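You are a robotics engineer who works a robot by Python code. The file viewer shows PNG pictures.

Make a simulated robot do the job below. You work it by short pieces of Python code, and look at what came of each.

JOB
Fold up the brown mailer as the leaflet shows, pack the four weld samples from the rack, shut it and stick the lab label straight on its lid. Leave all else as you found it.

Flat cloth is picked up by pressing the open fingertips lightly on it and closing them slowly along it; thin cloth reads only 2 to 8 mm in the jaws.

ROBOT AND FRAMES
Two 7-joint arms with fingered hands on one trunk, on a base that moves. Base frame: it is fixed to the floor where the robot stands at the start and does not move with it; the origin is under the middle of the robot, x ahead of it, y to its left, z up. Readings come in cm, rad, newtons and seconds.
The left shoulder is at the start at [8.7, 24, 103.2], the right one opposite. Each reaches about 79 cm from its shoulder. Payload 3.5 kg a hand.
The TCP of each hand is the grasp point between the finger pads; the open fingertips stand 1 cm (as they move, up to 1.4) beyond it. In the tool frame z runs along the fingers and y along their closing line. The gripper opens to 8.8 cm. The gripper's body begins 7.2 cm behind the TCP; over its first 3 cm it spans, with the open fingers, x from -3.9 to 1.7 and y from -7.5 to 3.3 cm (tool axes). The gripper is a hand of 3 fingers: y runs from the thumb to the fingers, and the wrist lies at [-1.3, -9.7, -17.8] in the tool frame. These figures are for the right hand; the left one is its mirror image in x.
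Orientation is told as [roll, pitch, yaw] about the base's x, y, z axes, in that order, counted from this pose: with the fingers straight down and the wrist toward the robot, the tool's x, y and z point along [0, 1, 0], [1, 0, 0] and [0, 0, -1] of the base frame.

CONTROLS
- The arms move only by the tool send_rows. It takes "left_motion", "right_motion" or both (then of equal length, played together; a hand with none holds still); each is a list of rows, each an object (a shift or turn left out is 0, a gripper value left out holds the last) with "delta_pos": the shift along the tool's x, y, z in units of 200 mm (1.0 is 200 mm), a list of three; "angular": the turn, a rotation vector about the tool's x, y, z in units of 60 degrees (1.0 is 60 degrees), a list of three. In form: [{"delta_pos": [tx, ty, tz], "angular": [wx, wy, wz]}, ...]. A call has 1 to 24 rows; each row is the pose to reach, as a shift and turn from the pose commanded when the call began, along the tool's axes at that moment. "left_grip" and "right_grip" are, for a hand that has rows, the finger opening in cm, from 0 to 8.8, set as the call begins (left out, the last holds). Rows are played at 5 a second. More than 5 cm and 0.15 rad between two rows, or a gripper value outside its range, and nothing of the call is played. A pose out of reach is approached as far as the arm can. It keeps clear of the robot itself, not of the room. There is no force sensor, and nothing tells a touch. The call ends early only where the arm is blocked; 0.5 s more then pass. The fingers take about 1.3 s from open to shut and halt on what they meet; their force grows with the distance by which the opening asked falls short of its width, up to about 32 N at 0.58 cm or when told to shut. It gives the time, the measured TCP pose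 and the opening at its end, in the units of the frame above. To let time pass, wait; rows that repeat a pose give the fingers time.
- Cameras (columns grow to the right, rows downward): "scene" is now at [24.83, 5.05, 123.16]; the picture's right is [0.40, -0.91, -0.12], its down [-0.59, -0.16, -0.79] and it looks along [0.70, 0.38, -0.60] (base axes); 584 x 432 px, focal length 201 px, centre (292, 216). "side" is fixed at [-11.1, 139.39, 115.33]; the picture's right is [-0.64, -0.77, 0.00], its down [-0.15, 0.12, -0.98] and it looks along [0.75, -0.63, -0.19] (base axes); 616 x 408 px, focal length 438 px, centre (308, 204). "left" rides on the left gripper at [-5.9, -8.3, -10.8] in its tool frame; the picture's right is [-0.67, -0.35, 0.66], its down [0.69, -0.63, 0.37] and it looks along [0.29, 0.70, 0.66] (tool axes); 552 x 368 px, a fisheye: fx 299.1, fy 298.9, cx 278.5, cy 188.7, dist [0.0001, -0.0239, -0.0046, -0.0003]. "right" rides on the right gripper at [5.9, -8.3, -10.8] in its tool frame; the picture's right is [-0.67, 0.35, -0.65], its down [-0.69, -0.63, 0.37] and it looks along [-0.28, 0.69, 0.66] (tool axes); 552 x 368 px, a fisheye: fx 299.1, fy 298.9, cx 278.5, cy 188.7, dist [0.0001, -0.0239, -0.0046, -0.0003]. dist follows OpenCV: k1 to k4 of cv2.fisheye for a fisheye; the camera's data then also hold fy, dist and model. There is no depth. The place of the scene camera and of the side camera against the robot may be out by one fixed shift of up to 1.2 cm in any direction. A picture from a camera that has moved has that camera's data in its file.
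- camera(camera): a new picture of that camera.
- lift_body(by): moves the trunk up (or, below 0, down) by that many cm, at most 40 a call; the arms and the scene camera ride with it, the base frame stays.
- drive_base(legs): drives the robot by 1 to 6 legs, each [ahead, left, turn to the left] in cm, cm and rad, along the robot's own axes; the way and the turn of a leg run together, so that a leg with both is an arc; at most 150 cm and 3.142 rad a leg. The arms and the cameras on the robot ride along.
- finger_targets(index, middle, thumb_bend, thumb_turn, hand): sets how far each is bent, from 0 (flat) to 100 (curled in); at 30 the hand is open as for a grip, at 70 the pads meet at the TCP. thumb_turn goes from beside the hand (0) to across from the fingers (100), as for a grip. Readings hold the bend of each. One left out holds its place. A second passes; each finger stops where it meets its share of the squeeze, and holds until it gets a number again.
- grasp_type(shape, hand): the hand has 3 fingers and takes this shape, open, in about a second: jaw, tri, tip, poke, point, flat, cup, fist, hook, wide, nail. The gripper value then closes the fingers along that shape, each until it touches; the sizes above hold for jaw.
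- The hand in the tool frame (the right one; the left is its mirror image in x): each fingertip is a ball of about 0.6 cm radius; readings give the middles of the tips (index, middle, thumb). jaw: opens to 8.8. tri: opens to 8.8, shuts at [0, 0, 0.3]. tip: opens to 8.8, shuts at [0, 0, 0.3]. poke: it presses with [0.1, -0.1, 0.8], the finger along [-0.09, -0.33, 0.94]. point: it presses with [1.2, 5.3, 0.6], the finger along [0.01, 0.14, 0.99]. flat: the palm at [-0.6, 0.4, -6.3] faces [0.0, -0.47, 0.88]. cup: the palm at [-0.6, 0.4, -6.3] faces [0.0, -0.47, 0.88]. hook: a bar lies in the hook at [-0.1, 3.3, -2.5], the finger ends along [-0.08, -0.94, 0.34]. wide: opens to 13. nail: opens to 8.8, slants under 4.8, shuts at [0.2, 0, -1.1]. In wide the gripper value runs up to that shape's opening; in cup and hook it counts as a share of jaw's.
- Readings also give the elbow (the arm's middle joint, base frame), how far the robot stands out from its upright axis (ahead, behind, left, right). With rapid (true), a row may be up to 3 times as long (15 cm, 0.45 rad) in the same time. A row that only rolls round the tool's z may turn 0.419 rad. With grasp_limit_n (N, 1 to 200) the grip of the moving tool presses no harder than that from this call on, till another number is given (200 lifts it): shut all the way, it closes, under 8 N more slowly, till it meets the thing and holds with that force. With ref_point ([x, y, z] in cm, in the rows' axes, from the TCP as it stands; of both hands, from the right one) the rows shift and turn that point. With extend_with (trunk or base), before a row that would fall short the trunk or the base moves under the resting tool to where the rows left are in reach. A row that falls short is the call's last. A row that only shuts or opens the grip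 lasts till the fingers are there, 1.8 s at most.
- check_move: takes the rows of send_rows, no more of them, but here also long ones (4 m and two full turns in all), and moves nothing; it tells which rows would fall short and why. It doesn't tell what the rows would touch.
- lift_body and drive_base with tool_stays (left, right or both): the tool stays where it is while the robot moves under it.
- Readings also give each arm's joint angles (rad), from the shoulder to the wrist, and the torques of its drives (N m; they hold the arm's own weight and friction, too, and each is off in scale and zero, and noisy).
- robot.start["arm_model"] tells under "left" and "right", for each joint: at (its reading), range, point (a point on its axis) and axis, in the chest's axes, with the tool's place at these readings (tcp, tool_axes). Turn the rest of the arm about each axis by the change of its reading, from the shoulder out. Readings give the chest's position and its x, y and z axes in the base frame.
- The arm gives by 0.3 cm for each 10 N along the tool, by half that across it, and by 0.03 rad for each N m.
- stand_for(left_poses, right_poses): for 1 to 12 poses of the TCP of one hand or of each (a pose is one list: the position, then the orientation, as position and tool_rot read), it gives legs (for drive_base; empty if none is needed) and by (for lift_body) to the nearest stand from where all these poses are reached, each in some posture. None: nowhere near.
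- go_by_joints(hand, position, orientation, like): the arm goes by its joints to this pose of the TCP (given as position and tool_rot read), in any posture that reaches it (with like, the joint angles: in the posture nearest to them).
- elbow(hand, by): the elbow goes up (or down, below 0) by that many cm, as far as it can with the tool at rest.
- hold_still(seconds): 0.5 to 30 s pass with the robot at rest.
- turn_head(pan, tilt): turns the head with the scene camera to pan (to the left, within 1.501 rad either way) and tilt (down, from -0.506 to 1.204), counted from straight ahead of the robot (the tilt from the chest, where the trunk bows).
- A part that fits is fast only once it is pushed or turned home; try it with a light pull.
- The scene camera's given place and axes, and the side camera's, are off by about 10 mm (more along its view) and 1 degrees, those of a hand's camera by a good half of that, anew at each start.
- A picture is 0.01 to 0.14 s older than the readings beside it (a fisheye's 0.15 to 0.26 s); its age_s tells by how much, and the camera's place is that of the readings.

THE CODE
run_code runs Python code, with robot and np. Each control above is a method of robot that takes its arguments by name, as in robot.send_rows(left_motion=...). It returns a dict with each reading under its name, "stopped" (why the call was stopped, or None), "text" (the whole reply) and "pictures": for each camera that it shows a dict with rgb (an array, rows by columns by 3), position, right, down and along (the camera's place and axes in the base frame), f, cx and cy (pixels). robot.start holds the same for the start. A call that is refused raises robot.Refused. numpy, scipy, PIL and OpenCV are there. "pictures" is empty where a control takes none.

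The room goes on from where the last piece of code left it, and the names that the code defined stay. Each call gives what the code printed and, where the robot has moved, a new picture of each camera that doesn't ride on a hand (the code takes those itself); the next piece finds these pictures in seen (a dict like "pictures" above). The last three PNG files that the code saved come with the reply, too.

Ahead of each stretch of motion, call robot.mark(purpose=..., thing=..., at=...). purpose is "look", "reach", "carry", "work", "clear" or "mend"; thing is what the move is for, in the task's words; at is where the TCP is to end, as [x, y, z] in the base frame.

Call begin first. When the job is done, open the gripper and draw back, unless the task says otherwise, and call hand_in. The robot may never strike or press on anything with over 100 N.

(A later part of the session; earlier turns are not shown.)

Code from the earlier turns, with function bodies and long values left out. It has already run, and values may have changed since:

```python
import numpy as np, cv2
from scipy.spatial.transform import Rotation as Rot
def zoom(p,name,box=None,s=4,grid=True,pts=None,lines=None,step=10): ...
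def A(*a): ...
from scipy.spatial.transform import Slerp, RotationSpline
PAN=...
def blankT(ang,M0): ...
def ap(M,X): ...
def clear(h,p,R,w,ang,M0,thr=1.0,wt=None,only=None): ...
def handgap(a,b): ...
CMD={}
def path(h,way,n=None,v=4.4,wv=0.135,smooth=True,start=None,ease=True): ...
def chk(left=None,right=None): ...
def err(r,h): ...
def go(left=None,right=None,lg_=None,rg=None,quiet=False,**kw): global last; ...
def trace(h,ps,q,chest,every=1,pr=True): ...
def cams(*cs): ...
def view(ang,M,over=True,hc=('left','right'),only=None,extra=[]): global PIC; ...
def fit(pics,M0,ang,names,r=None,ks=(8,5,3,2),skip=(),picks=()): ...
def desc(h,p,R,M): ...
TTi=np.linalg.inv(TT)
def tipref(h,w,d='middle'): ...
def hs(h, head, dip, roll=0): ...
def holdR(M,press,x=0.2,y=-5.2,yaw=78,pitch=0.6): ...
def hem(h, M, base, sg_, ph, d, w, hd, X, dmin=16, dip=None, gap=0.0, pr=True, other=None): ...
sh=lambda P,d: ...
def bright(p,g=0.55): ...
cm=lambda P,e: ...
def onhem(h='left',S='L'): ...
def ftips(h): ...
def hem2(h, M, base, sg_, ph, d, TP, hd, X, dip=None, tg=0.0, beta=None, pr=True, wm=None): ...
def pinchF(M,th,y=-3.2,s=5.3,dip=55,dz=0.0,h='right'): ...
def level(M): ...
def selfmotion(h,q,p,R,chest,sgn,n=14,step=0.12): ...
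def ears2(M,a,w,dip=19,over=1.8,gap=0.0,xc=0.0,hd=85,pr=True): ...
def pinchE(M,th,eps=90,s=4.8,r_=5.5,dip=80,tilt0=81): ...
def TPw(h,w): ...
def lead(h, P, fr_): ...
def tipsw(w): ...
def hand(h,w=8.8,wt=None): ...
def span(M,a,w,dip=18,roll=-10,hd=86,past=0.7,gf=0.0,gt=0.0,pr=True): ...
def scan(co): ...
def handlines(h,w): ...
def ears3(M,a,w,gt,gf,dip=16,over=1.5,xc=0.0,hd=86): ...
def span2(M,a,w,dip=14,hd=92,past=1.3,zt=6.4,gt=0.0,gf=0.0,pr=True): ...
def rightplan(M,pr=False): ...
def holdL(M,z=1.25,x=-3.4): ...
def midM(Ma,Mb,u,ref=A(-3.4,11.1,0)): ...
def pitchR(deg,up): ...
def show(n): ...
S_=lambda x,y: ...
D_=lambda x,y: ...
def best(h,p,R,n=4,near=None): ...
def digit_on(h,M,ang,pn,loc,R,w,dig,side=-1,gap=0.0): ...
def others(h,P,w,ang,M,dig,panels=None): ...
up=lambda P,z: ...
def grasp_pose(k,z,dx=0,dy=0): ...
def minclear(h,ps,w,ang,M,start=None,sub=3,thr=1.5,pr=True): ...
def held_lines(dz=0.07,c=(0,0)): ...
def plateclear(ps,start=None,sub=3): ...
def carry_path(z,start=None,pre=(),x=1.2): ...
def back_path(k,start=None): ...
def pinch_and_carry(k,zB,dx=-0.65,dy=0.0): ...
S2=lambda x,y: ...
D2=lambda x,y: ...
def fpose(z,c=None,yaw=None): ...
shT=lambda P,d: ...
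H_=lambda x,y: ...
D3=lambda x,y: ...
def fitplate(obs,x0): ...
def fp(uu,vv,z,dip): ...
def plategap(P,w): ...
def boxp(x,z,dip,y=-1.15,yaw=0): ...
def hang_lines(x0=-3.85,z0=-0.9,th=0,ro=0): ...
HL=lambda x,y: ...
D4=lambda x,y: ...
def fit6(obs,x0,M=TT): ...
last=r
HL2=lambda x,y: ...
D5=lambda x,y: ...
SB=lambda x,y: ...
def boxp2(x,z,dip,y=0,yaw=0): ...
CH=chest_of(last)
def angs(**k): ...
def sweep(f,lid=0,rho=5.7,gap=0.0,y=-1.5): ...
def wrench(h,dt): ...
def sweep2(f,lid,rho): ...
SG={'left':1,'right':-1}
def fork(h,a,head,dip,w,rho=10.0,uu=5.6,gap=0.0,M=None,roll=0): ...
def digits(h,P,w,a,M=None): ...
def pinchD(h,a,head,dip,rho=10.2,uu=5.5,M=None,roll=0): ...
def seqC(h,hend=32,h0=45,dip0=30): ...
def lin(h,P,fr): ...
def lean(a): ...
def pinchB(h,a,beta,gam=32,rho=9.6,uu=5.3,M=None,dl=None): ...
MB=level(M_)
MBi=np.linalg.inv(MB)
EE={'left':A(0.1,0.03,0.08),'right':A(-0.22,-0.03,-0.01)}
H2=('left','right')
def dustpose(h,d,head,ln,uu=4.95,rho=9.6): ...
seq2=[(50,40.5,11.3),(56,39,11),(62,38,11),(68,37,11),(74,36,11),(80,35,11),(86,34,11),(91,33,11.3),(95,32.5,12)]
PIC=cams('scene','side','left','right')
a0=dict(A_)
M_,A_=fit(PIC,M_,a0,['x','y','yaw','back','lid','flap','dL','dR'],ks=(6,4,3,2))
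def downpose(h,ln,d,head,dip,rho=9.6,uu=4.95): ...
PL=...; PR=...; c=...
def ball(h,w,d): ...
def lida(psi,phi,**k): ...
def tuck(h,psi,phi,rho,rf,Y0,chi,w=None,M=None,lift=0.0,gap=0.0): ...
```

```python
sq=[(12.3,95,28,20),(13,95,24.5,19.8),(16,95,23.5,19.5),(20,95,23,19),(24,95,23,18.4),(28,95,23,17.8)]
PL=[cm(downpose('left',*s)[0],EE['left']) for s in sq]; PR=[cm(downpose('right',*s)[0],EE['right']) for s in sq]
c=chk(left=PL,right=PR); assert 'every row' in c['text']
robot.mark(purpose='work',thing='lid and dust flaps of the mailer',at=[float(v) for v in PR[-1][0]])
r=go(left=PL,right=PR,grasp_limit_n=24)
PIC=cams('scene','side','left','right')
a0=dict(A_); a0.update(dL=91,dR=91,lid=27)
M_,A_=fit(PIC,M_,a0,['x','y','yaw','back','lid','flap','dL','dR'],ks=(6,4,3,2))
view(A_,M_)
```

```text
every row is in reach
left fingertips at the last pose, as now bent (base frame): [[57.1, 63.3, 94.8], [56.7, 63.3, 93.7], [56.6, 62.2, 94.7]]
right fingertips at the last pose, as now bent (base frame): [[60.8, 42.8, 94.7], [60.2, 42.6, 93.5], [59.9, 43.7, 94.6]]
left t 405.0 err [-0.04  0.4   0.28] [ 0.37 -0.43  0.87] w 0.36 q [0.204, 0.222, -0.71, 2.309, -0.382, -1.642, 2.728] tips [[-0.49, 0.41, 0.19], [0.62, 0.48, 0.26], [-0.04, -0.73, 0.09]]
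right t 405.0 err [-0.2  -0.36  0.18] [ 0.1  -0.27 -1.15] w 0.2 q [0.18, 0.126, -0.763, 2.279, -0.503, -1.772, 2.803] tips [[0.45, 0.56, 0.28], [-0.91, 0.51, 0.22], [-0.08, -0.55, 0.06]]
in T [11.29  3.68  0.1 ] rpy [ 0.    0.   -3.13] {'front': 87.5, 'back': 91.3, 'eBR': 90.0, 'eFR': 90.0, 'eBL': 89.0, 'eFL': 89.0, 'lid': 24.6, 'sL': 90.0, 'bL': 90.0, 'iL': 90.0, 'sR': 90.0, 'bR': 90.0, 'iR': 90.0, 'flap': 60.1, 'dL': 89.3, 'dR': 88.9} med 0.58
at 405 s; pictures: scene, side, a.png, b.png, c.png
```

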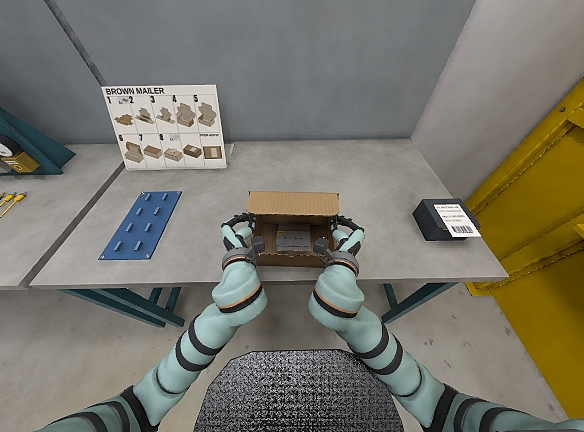

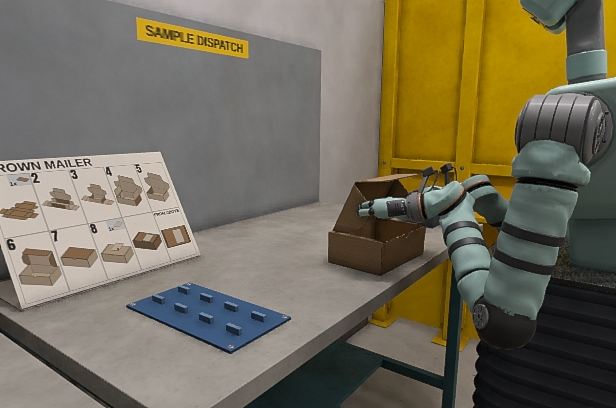

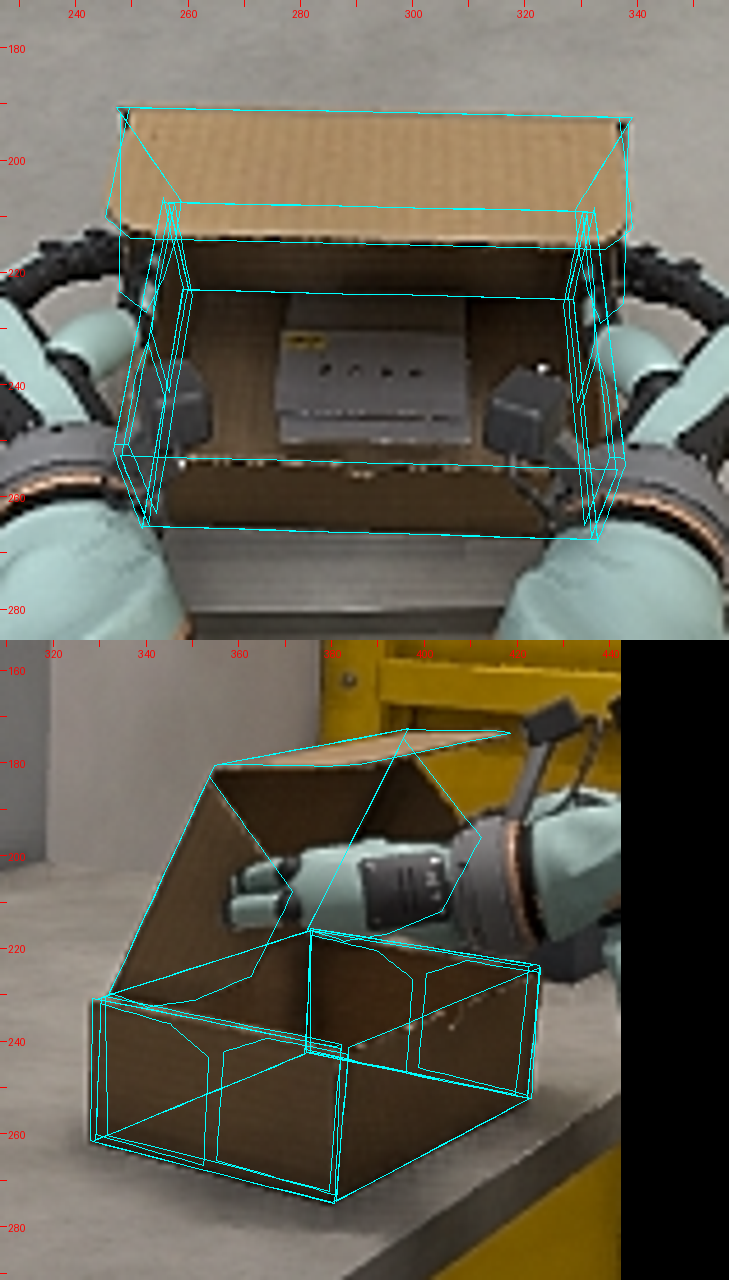

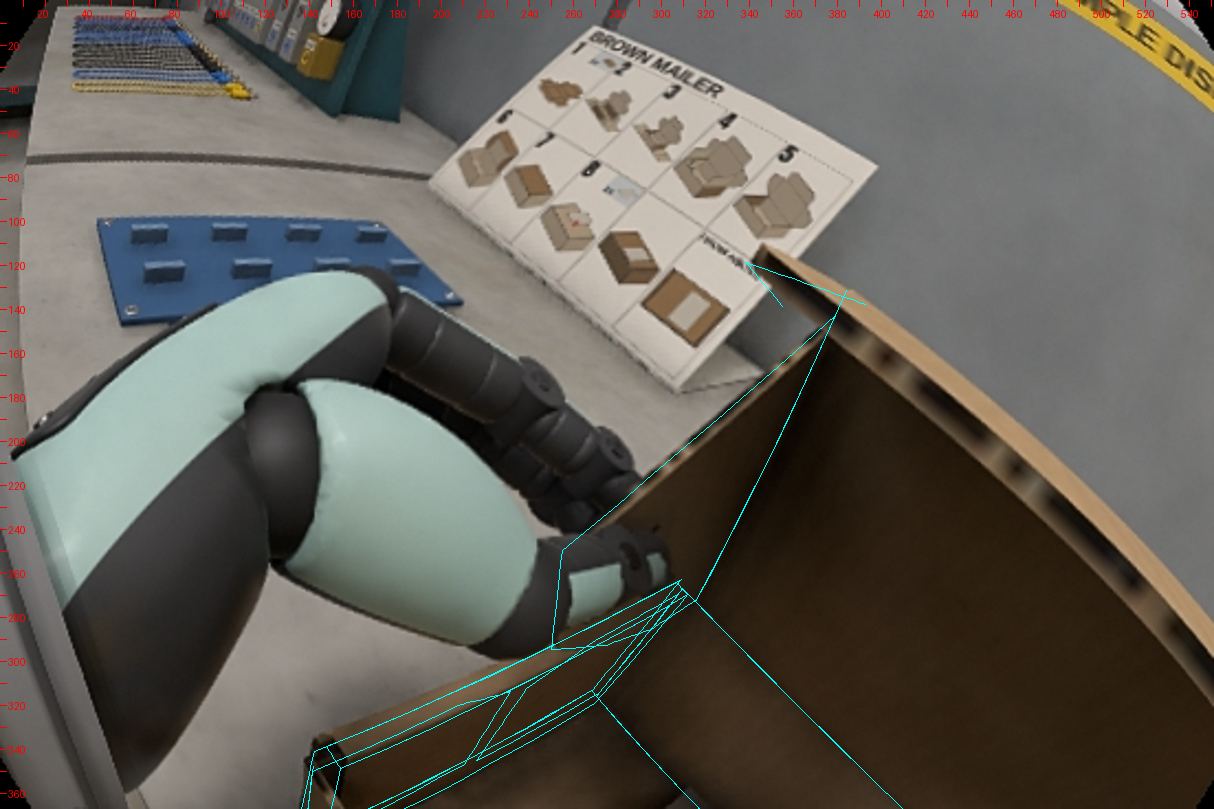

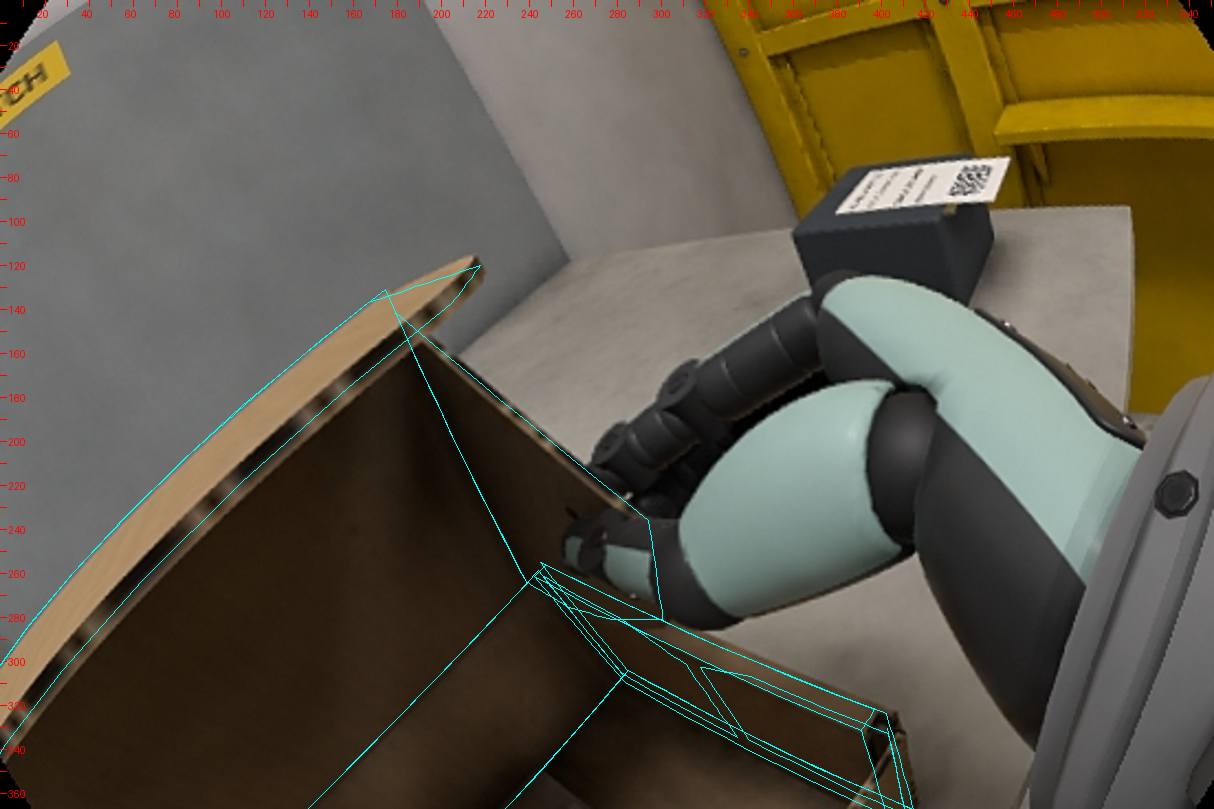

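```python
zoom(PIC['left'],'a.png',(200,220,340,340),7)
zoom(PIC['right'],'b.png',(220,220,360,340),7)
sq=[(32,95,24,17.2),(36,95,25,16.5),(40,95,26,15.8),(43,94.5,26.5,15.2),(46,94,27,14.6),(48,94,27,14.2)]
PL=[cm(downpose('left',*s)[0],EE['left']) for s in sq]; PR=[cm(downpose('right',*s)[0],EE['right']) for s in sq]
c=chk(left=PL,right=PR)
for h in H2:
    P,a=downpose(h,*sq[-1]); a.update(dL=90,dR=90,lid=45); print(clear(h,*P,0.2,a,MB,3.0))
print('elbows',np.round(ap(TTi,A(*last['left_elbow'])),1),np.round(ap(TTi,A(*last['right_elbow'])),1))
```

```text
every row is in reach
left fingertips at the last pose, as now bent (base frame): [[55.4, 63.0, 91.4], [55.3, 63.1, 90.2], [54.9, 62.0, 91.1]]
right fingertips at the last pose, as now bent (base frame): [[59.1, 42.6, 91.4], [58.7, 42.3, 90.0], [58.2, 43.2, 90.9]]
{'front': (2.96, 'thumb'), 'flap': (2.41, 'thumb'), 'eFL': (1.61, 'middle'), 'dL': (-0.46, 'index'), 'sL': (1.31, 'middle'), 'bL': (1.23, 'middle'), 'iL': (1.23, 'middle')}
{'front': (2.96, 'thumb'), 'flap': (2.41, 'thumb'), 'eFR': (1.6, 'middle'), 'dR': (-0.46, 'index'), 'sR': (1.31, 'middle'), 'bR': (1.23, 'middle'), 'iR': (1.23, 'middle')}
elbows [-25.4  32.5   4.2] [-26.8 -21.6   4.1]
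at 405 s; pictures: scene, side, a.png, b.png
```

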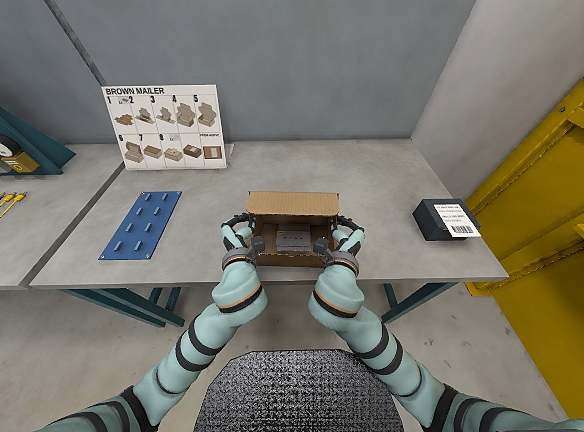

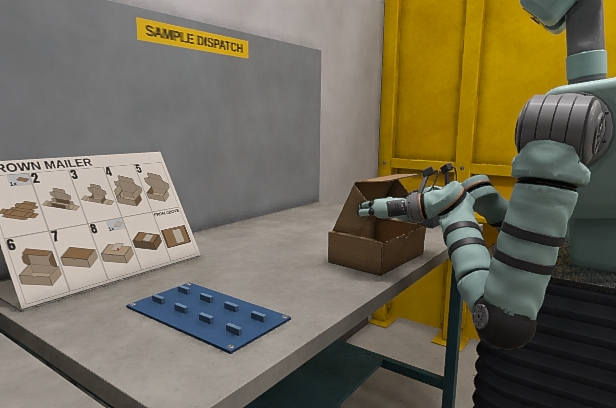

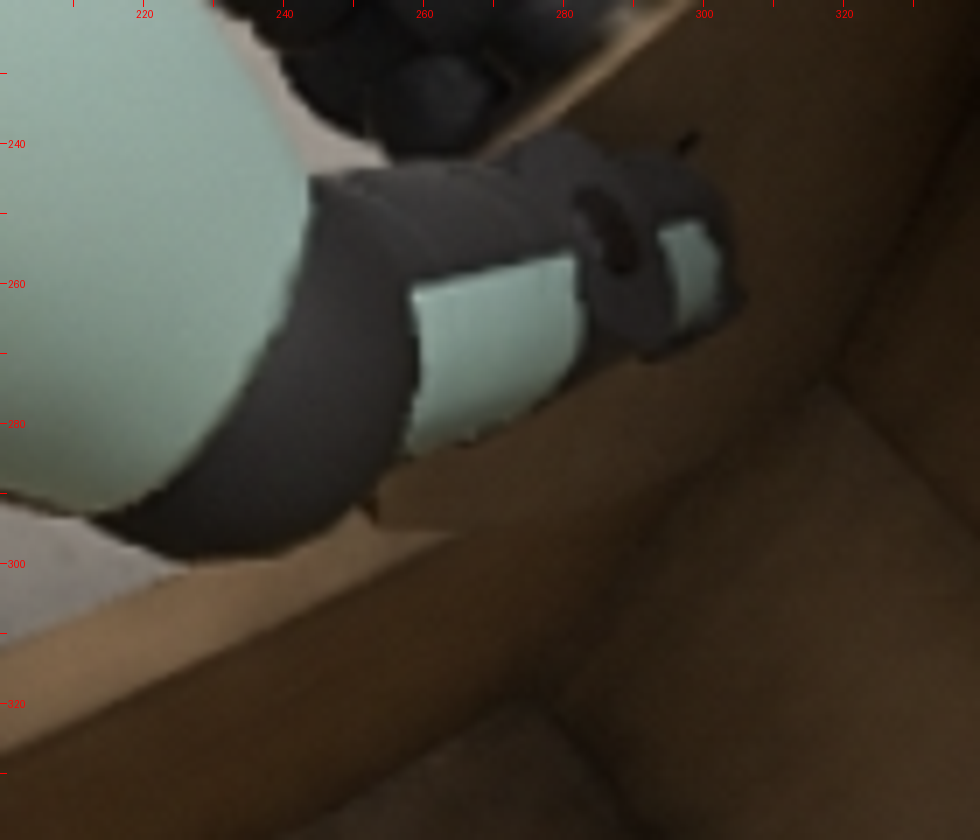

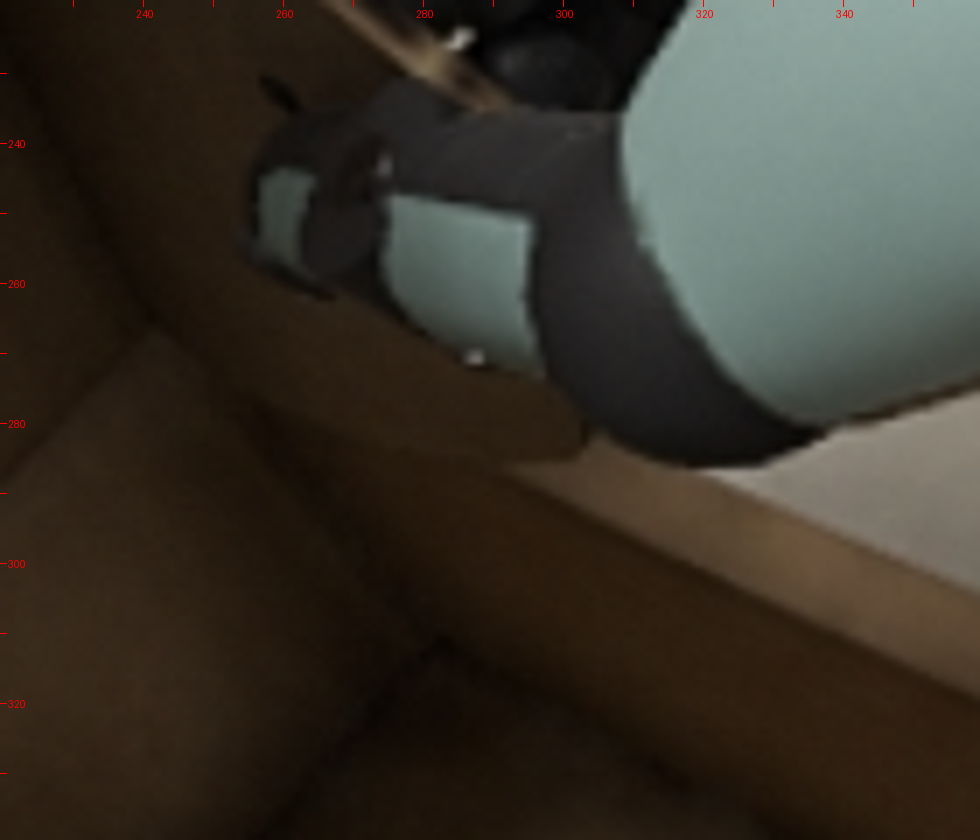

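```python
for s in sq:
    P,a=downpose('right',*s); a.update(dL=90,dR=90,lid=s[0]-3,flap=59); c_=clear('right',*P,0.2,a,MB,4.0); print(s[0],c_.get('flap'),c_.get('front'))
robot.mark(purpose='work',thing='lid and dust flaps of the mailer',at=[float(v) for v in PR[-1][0]])
r=go(left=PL,right=PR,grasp_limit_n=24)
PIC=cams('scene','side','left','right')
a0=dict(A_); a0.update(dL=90,dR=90,lid=45)
M_,A_=fit(PIC,M_,a0,['x','y','yaw','back','lid','flap','dL','dR'],ks=(6,4,3,2))
view(A_,M_)
print('elbows',np.round(ap(TTi,A(*last['left_elbow'])),1),np.round(ap(TTi,A(*last['right_elbow'])),1))
```

```text
32 (3.87, 'thumb') None
36 (3.5, 'thumb') None
40 (3.13, 'thumb') None
43 (2.88, 'thumb') (3.96, 'thumb')
46 (2.63, 'thumb') (3.36, 'thumb')
48 (2.44, 'thumb') (2.96, 'thumb')
left t 406.7 err [-0.1   0.4   0.28] [ 0.56 -0.53  1.08] w 0.3 q [0.03, 0.248, -0.695, 2.269, -0.593, -1.302, 2.721] tips [[-0.51, 0.57, 0.35], [1.18, 0.52, 0.3], [-0.01, -0.73, 0.16]]
right t 406.7 err [-0.35 -0.34  0.13] [ 0.05 -0.75 -1.25] w 0.29 q [0.056, 0.215, -0.798, 2.243, -0.67, -1.531, 2.896] tips [[0.45, 0.56, 0.28], [-0.89, 0.59, 0.29], [-0.09, -0.57, 0.15]]
in T [11.25  3.64  0.1 ] rpy [ 0.    0.   -3.88] {'front': 87.5, 'back': 90.6, 'eBR': 90.0, 'eFR': 90.0, 'eBL': 89.0, 'eFL': 89.0, 'lid': 44.7, 'sL': 90.0, 'bL': 90.0, 'iL': 90.0, 'sR': 90.0, 'bR': 90.0, 'iR': 90.0, 'flap': 59.2, 'dL': 90.5, 'dR': 88.9} med 0.63
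elbows [-31.1  33.8   4.1] [-30.3 -24.4   4.3]
at 407 s; pictures: scene, side, a.png, b.png, c.png
```

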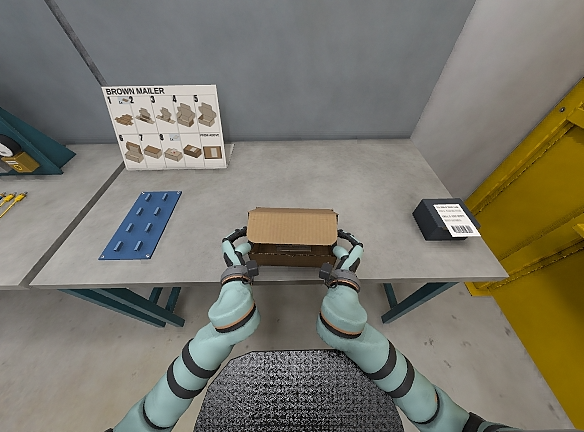

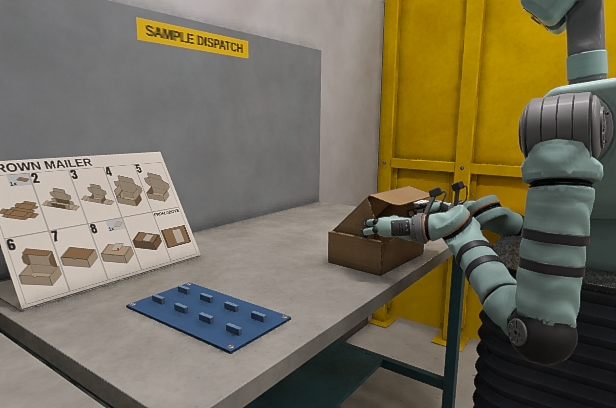

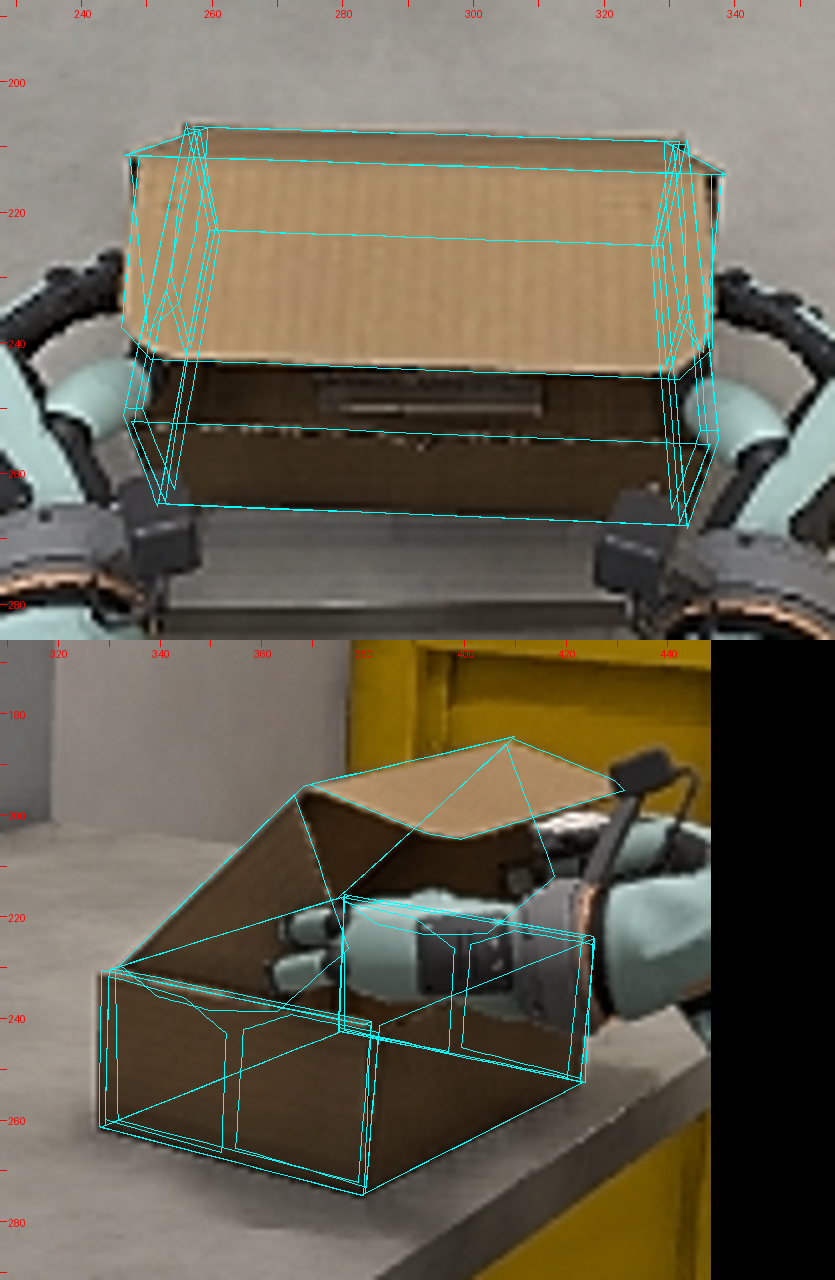

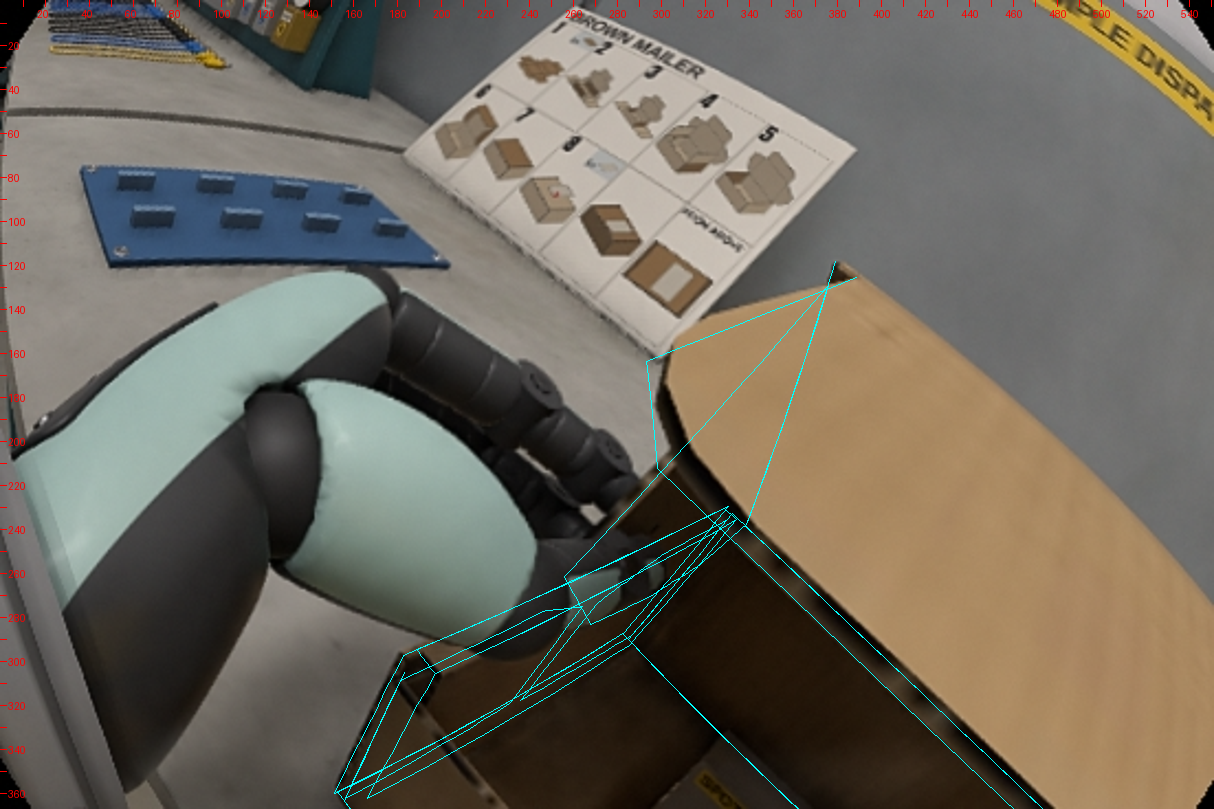

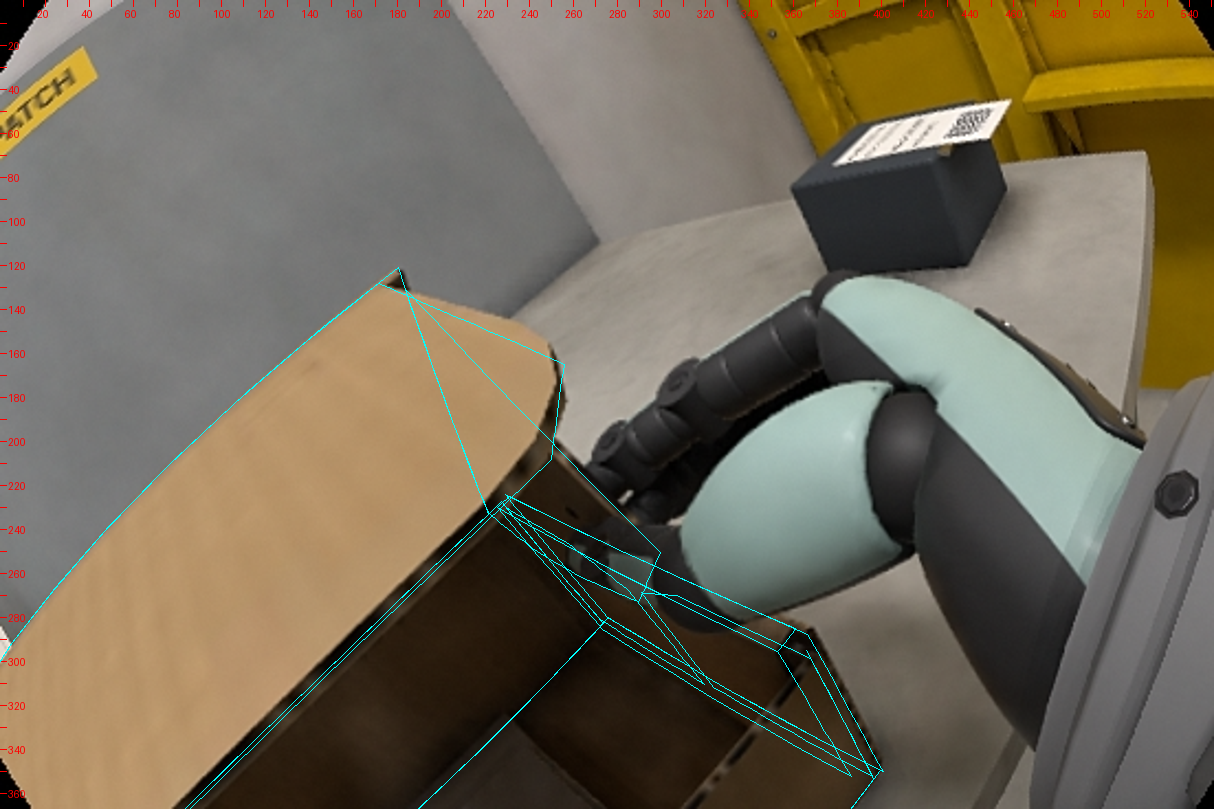

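```python
print(np.round(ap(TTi,MB[:3,3]),2),np.round(ap(TTi,M_[:3,3]),2))
aN=lida(44.7,59.2)
def slerpP(P,Q,u): return (P[0]+(Q[0]-P[0])*u, Slerp([0,1],Rot.from_matrix([P[1],Q[1]]))(u).as_matrix())
def outway(h):
    s=SG[h]; P0=CMD[h]
    return [sh(P0,(-1.5,s*0.2,0.3)),sh(P0,(-3.6,s*1.5,0.8)),sh(P0,(-4.2,s*4.5,1.4))]
for chi in (30,45):
    Pt,w,rf,a=tuck('left',44.7,66,12.6,4.3,3.0,chi)
    Pa=(Pt[0]-Pt[1][:,2]*2.0+A(0,0,1.5),Pt[1])
    ow=outway('left')
    p4=ap(MB,A(-6.5,18.0,16.0)); p5=ap(MB,A(-5.5,15.0,22.5)); p6=ap(MB,A(-4.6,8.5,23.5))
    way=ow+[(p4,slerpP(ow[-1],Pt,0.3)[1]),(p5,slerpP(ow[-1],Pt,0.65)[1]),(p6,slerpP(ow[-1],Pt,0.92)[1]),Pa]
    ps=path('left',way)
    print('chi',chi,'w',round(w,2),len(ps),'turn',np.degrees(np.linalg.norm(Rot.from_matrix(Pt[1]@CMD['left'][1].T).as_rotvec())))
    minclear('left',ps[1:],5.0,aN,MB,start=ps[0],thr=2.5)
    print(min(handgap((*P,5.0),(*CMD['right'],0.3)) for P in ps+[Pt]))
    tk=[tuck('left',psi,phi,12.6,4.3,3.0,chi)[0] for psi,phi in [(44.7,66),(43,75),(42,83),(41,90),(39.5,98),(38,105),(36,110),(34,113),(29,113),(24,108)]]
    trace('left',ps+tk,np.array(last['left_joint angles']),CH,every=3)
    c=chk(left=(ps+tk)[:24])
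```

```text
[11.3   3.68  0.1 ] [11.25  3.64  0.1 ]
chi 30 w 4.43 13 turn 76.40248656164704
left 5.0 {'dL': (1.8, 'thumb', 0), 'lid': (2.38, 'middle', 11), 'flap': (2.39, 'middle', 11)}
(10.3, 'cam', 'cam')
    0 e 0.0 0.00 [-0.15  0.12 -0.63  2.33 -0.66 -1.09  2.5 ] m 0.19 elb [-36.  30.   5.] wr [-14.  15.  14.]
    3 e 4.2 0.09 [-0.19  0.24 -0.25  2.48  0.07 -1.09  1.92] m 0.03 elb [-37.  34.   5.] wr [-13.  26.  17.]
    6 e 6.5 0.17 [ 0.13  0.42 -0.02  2.48  0.85 -1.65  1.81] m 0.03 elb [-27.  40.   6.] wr [-7. 30. 25.]
    9 e 1.5 0.05 [ 0.59  0.73 -0.15  2.48  1.38 -1.93  2.03] m 0.03 elb [-13.  46.  15.] wr [-4. 27. 35.]
    12 e 0.0 0.00 [ 0.96  0.76 -0.58  2.34  1.4  -1.83  2.05] m 0.17 elb [-6. 43. 22.] wr [-1. 19. 36.]
    15 e 0.0 0.00 [ 0.69  0.65 -0.65  2.43  0.84 -1.66  1.82] m 0.09 elb [-11.  42.  14.] wr [-5. 18. 29.]
    18 e 0.0 0.00 [ 0.41  0.59 -0.71  2.44  0.17 -1.22  1.52] m 0.08 elb [-19.  42.   9.] wr [-9. 18. 22.]
    21 e 0.0 0.00 [ 0.18  0.53 -0.73  2.33 -0.42 -0.74  1.45] m 0.18 elb [-26.  41.   7.] wr [-10.  18.  15.]
    22 e 0.0 0.00 [ 0.12  0.5  -0.72  2.31 -0.51 -0.66  1.44] m 0.20 elb [-28.  40.   7.] wr [-11.  18.  14.]
left hand would fall short: row 3, 4, 5, 6, 7, 8, 9, 10, 11, 12, 13, 14, 15, 16, 17 (row 3: joint 4 at its end (1 is at the shoulder); short by 0.8 cm and 0.035 rad; another posture of the arm reaches the last pose; with extend_with the robot looks for a place from which the rows are in reach)
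left fingertips at the last pose, as now bent (base frame): [[54.5, 54.9, 92.7], [54.9, 56.3, 92.2], [53.7, 55.4, 91.7]]
chi 45 w 4.43 13 turn 69.36830522691693
left 5.0 {'dL': (1.84, 'thumb', 0), 'lid': (2.16, 'middle', 11), 'flap': (2.22, 'middle', 11)}
(10.2, 'cam', 'cam')
    0 e 0.0 0.00 [-0.14  0.12 -0.63  2.32 -0.66 -1.09  2.5 ] m 0.19 elb [-36.  30.   5.] wr [-14.  15.  14.]
    3 e 3.4 0.07 [-0.21  0.23 -0.26  2.48  0.03 -1.01  1.95] m 0.03 elb [-38.  34.   6.] wr [-13.  26.  17.]
    6 e 5.8 0.14 [ 0.06  0.47 -0.01  2.48  0.81 -1.4   1.81] m 0.03 elb [-29.  41.   7.] wr [-8. 31. 24.]
    9 e 1.2 0.03 [ 0.44  0.7  -0.07  2.48  1.29 -1.63  1.88] m 0.03 elb [-17.  46.  13.] wr [-5. 29. 33.]
    12 e 0.0 0.00 [ 0.68  0.66 -0.37  2.34  1.3  -1.61  1.82] m 0.17 elb [-11.  43.  15.] wr [-1. 23. 32.]
    15 e 0.0 0.00 [ 0.43  0.53 -0.43  2.38  0.84 -1.32  1.48] m 0.13 elb [-18.  41.   9.] wr [-4. 21. 26.]
    18 e 0.0 0.00 [ 0.21  0.48 -0.48  2.35  0.43 -0.79  1.09] m 0.16 elb [-25.  40.   7.] wr [-7. 22. 19.]
    21 e 0.0 0.00 [ 0.07  0.46 -0.52  2.24  0.13 -0.29  0.85] m 0.27 elb [-29.  40.   6.] wr [-8. 22. 13.]
    22 e 0.0 0.00 [ 0.04  0.45 -0.53  2.22  0.09 -0.22  0.81] m 0.30 elb [-30.  40.   6.] wr [-8. 22. 12.]
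left hand would fall short: row 4, 5, 6, 7, 8, 9, 10, 11, 12, 13, 14, 15, 16 (row 4: joint 4 at its end (1 is at the shoulder); short by 1.6 cm and 0.122 rad; another posture of the arm reaches the last pose; with extend_with the robot looks for a place from which the rows are in reach)
left fingertips at the last pose, as now bent (base frame): [[54.4, 54.9, 92.8], [55.1, 56.2, 92.1], [53.8, 55.4, 91.7]]
at 407 s; pictures: scene, side
```

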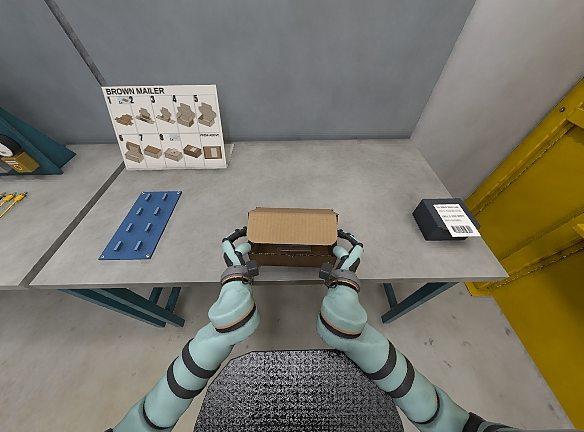

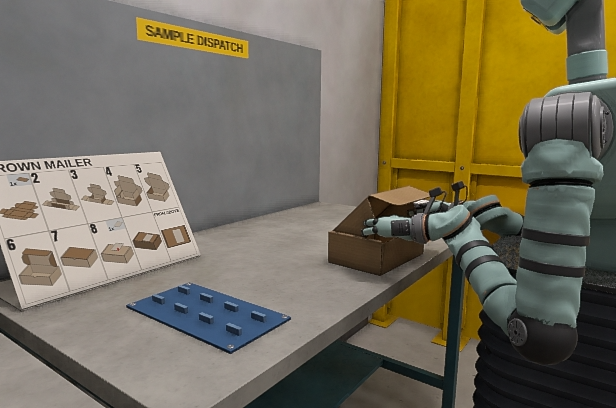

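```python
def B(x,y,z): return ap(MB,A(x,y,z))
def HB(h,head,dip,roll=0): return MB[:3,:3]@hs(h,-SG[h]*head,dip,roll)
for chi,Y0 in ((45,3.0),(55,3.5)):
    Pt,w,rf,a=tuck('left',44.7,66,12.6,4.3,Y0,chi)
    Pa=(Pt[0]+A(0,0,2.2),Pt[1])
    way=[(B(-4.9,10.5,11.0),HB('left',29,12)),(B(-6.9,11.8,11.2),HB('left',35,9)),(B(-7.0,15.0,11.6),HB('left',48,7)),
         (B(-4.6,17.2,14.5),HB('left',68,9)),(B(-3.4,15.8,19.3),HB('left',83,18)),(B(-3.6,10.0,21.3),slerpP((Pt[0],HB('left',83,18)),Pt,0.65)[1]),Pa]
    ps=path('left',way)
    print('chi',chi,'w',round(w,2),len(ps))
    minclear('left',ps[1:],5.0,aN,MB,start=ps[0],thr=2.5)
    print(min(handgap((*P,5.0),(*CMD['right'],0.3)) for P in ps+[Pt]))
    tk=[tuck('left',psi,phi,12.6,4.3,Y0,chi)[0] for psi,phi in [(44.7,66),(43,75),(42,83),(41,90),(39.5,98),(38,105),(36,110),(34,113),(29,113),(24,108)]]
    trace('left',ps+tk,np.array(last['left_joint angles']),CH,every=2)
    c=chk(left=(ps+tk)[:24])
```

```text
chi 45 w 4.43 13
left 5.0 {'front': (2.41, 'thumb', 0), 'dL': (1.89, 'thumb', 0), 'sL': (2.49, 'middle', 0), 'bL': (2.49, 'middle', 0), 'lid': (1.65, 'middle', 11), 'flap': (1.74, 'thumb', 11)}
(10.7, 'thumb', 'cam')
    0 e 0.0 0.00 [-0.15  0.15 -0.6   2.31 -0.67 -0.98  2.52] m 0.20 elb [-36.  31.   5.] wr [-13.  16.  13.]
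    2 e 0.0 0.00 [-0.27  0.31 -0.35  2.38 -0.23 -0.54  2.14] m 0.14 elb [-40.  36.   7.] wr [-14.  25.  13.]
    4 e 0.0 0.00 [-0.14  0.69 -0.23  2.32  0.3  -0.38  1.96] m 0.19 elb [-35.  46.  11.] wr [-10.  32.  14.]
    6 e 0.0 0.00 [ 0.09  1.11 -0.32  2.25  0.7  -0.21  1.84] m 0.26 elb [-27.  54.  20.] wr [-5. 36. 18.]
    8 e 0.0 0.00 [ 0.51  1.44 -0.62  2.27  1.02 -0.19  1.73] m 0.25 elb [-20.  56.  30.] wr [-1. 36. 25.]
    10 e 0.0 0.00 [ 0.75  1.25 -0.62  2.36  1.14 -0.81  1.88] m 0.15 elb [-15.  54.  28.] wr [-1. 29. 31.]
    12 e 0.0 0.00 [ 0.92  0.96 -0.73  2.35  1.13 -1.24  2.02] m 0.16 elb [-8. 48. 24.] wr [-1. 21. 32.]
    14 e 0.0 0.00 [ 0.7   0.85 -0.67  2.38  0.88 -1.21  1.87] m 0.14 elb [-12.  47.  18.] wr [-3. 21. 27.]
    16 e 0.0 0.00 [ 0.5   0.74 -0.62  2.4   0.57 -1.06  1.65] m 0.12 elb [-16.  46.  13.] wr [-5. 21. 24.]
    18 e 0.0 0.00 [ 0.31  0.65 -0.61  2.36  0.22 -0.76  1.42] m 0.15 elb [-22.  44.  10.] wr [-7. 22. 19.]
    20 e 0.0 0.00 [ 0.19  0.58 -0.59  2.29 -0.03 -0.47  1.28] m 0.22 elb [-25.  43.   8.] wr [-7. 22. 16.]
    22 e 0.0 0.00 [ 0.07  0.51 -0.57  2.22 -0.22 -0.23  1.17] m 0.29 elb [-29.  41.   7.] wr [-8. 22. 12.]
every row is in reach
left fingertips at the last pose, as now bent (base frame): [[54.4, 54.9, 92.8], [55.1, 56.2, 92.1], [53.8, 55.4, 91.7]]
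chi 55 w 4.43 13
left 5.0 {'front': (2.42, 'thumb', 0), 'dL': (1.9, 'thumb', 0), 'sL': (2.43, 'middle', 0), 'bL': (2.43, 'middle', 0), 'lid': (1.65, 'middle', 11), 'flap': (1.75, 'thumb', 11)}
(11.1, 'cam', 'cam')
    0 e 0.0 0.00 [-0.15  0.15 -0.6   2.31 -0.67 -0.99  2.52] m 0.21 elb [-36.  31.   5.] wr [-13.  16.  13.]
    2 e 0.0 0.00 [-0.28  0.28 -0.36  2.38 -0.28 -0.56  2.15] m 0.14 elb [-40.  35.   6.] wr [-14.  24.  13.]
    4 e 0.0 0.00 [-0.18  0.61 -0.24  2.33  0.24 -0.4   1.96] m 0.18 elb [-36.  45.  10.] wr [-11.  31.  14.]
    6 e 0.0 0.00 [ 0.02  1.   -0.28  2.26  0.64 -0.25  1.84] m 0.25 elb [-29.  53.  17.] wr [-6. 36. 17.]
    8 e 0.0 0.00 [ 0.37  1.38 -0.53  2.25  0.96 -0.14  1.73] m 0.26 elb [-22.  56.  28.] wr [-2. 36. 23.]
    10 e 0.0 0.00 [ 0.65  1.23 -0.57  2.34  1.1  -0.67  1.83] m 0.17 elb [-16.  54.  26.] wr [-1. 30. 29.]
    12 e 0.0 0.00 [ 0.75  0.96 -0.64  2.33  1.06 -1.02  1.92] m 0.18 elb [-12.  49.  21.] wr [-1. 23. 29.]
    14 e 0.0 0.00 [ 0.56  0.85 -0.58  2.34  0.86 -0.94  1.73] m 0.18 elb [-15.  48.  16.] wr [-2. 24. 25.]
    16 e 0.0 0.00 [ 0.39  0.75 -0.55  2.33  0.62 -0.76  1.5 ] m 0.18 elb [-19.  46.  12.] wr [-4. 24. 21.]
    18 e 0.0 0.00 [ 0.26  0.68 -0.55  2.28  0.37 -0.45  1.25] m 0.24 elb [-23.  45.  10.] wr [-5. 24. 17.]
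    20 e 0.0 0.00 [ 0.19  0.63 -0.55  2.2   0.2  -0.19  1.08] m 0.31 elb [-25.  44.   9.] wr [-5. 24. 14.]
    22 e 0.0 0.00 [ 0.12  0.59 -0.57  2.13  0.07  0.02  0.95] m 0.38 elb [-27.  43.   8.] wr [-6. 24. 10.]
every row is in reach
left fingertips at the last pose, as now bent (base frame): [[54.2, 55.5, 92.9], [55.1, 56.5, 92.0], [53.7, 55.9, 91.7]]
at 407 s; pictures: scene, side
```

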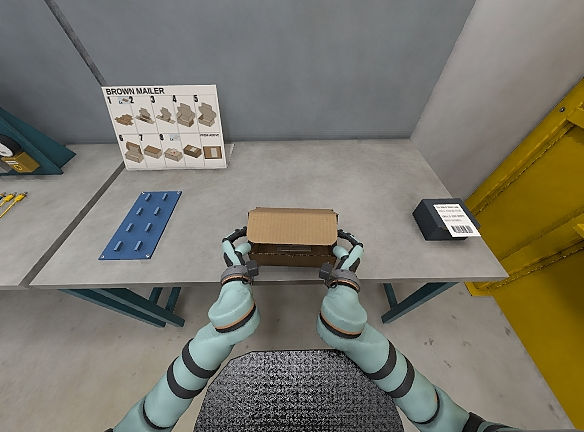

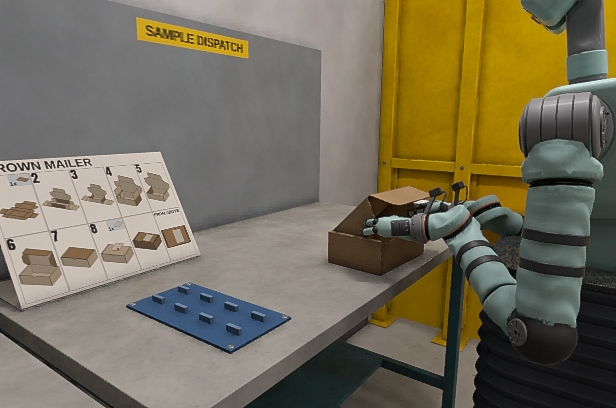

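```python
WT=3.5; CHI=45; YT=2.5; RHO=12.5
for psi,phi in [(44.7,62),(44.7,66),(43,75),(41,90),(38,105),(34,113),(29,113),(24,108)]:
    P,w,rf,a=tuck('left',psi,phi,RHO,4.3,YT,CHI,w=WT); print(psi,phi,round(rf,2),clear('left',*P,WT,a,MB,1.5))
Pt,w,rf,a=tuck('left',44.7,64,RHO,4.3,YT,CHI,w=WT)
Pa=(Pt[0]+A(0,0,1.8),Pt[1])
way=[(B(-4.9,10.4,11.0),HB('left',29,12)),(B(-6.9,11.6,11.2),HB('left',35,9)),(B(-7.0,14.8,11.6),HB('left',48,7)),
     (B(-4.6,16.8,14.5),HB('left',68,9)),(B(-3.4,15.2,19.5),HB('left',83,18)),(B(-3.6,9.5,21.5),slerpP((Pt[0],HB('left',83,18)),Pt,0.65)[1]),Pa]
ps=path('left',way,n=15)
minclear('left',ps[1:],WT,aN,MB,start=ps[0],thr=2.5)
c=chk(left=ps); assert 'every row' in c['text']
robot.mark(purpose='clear',thing='left dust flap',at=[float(v) for v in CMD['left'][0]])
r=go(left=[CMD['left']],lg_=WT)
assert r['left_gripper_width']>3.0
robot.mark(purpose='reach',thing='lid and front flap of the mailer',at=[float(v) for v in Pa[0]])
r=go(left=ps)
PIC=cams('scene','side','left','right')
M_,A_=fit(PIC,M_,A_,['x','y','yaw','back','lid','flap','dL','dR'],ks=(6,4,3,2))
view(A_,M_)
```

```text
44.7 62 3.17 {'lid': (-0.09, 'middle'), 'flap': (-0.06, 'thumb')}
44.7 66 3.22 {'lid': (-0.1, 'middle'), 'flap': (-0.06, 'thumb')}
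43 75 3.37 {'lid': (-0.12, 'middle'), 'flap': (-0.07, 'thumb')}
41 90 3.72 {'lid': (-0.15, 'middle'), 'flap': (-0.09, 'thumb')}
38 105 4.2 {'lid': (-0.18, 'middle'), 'flap': (-0.09, 'thumb')}
34 113 4.5 {'lid': (-0.19, 'middle'), 'flap': (-0.09, 'thumb')}
29 113 4.5 {'lid': (-0.19, 'middle'), 'flap': (-0.09, 'thumb')}
24 108 4.31 {'lid': (-0.18, 'middle'), 'flap': (-0.09, 'thumb')}
left 3.5 {'eFL': (2.32, 'middle', 0), 'dL': (1.3, 'thumb', 0), 'sL': (1.88, 'middle', 0), 'bL': (1.88, 'middle', 0), 'iL': (2.28, 'middle', 0), 'front': (2.43, 'thumb', 0), 'lid': (1.19, 'middle', 13), 'flap': (1.48, 'thumb', 13)}
every row is in reach
left fingertips at the last pose, as now bent (base frame): [[57.3, 54.9, 100.1], [57.0, 56.0, 99.0], [56.0, 55.3, 99.9]]
left t 408.2 err [0.02 0.12 0.1 ] [ 0.24 -0.02  0.11] w 3.37 q [0.033, 0.255, -0.695, 2.271, -0.565, -1.297, 2.71] tips [[-0.54, 2.39, 0.42], [1.01, 2.22, 0.42], [0.03, -2.34, 0.27]]
left t 412.3 err [0.12 0.01 0.27] [0.06 0.1  0.19] w 3.41 q [1.723, 1.189, -1.627, 2.297, 0.923, -0.7, 2.433] tips [[-0.54, 2.39, 0.42], [0.89, 2.29, 0.39], [0.03, -2.43, 0.26]]
in T [11.28  3.86  0.1 ] rpy [ 0.    0.   -2.73] {'front': 87.5, 'back': 90.0, 'eBR': 90.0, 'eFR': 90.0, 'eBL': 89.0, 'eFL': 89.0, 'lid': 45.8, 'sL': 90.0, 'bL': 90.0, 'iL': 90.0, 'sR': 90.0, 'bR': 90.0, 'iR': 90.0, 'flap': 58.6, 'dL': 90.6, 'dR': 89.2} med 0.58
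at 412 s; pictures: scene, side, a.png, b.png, c.png
```

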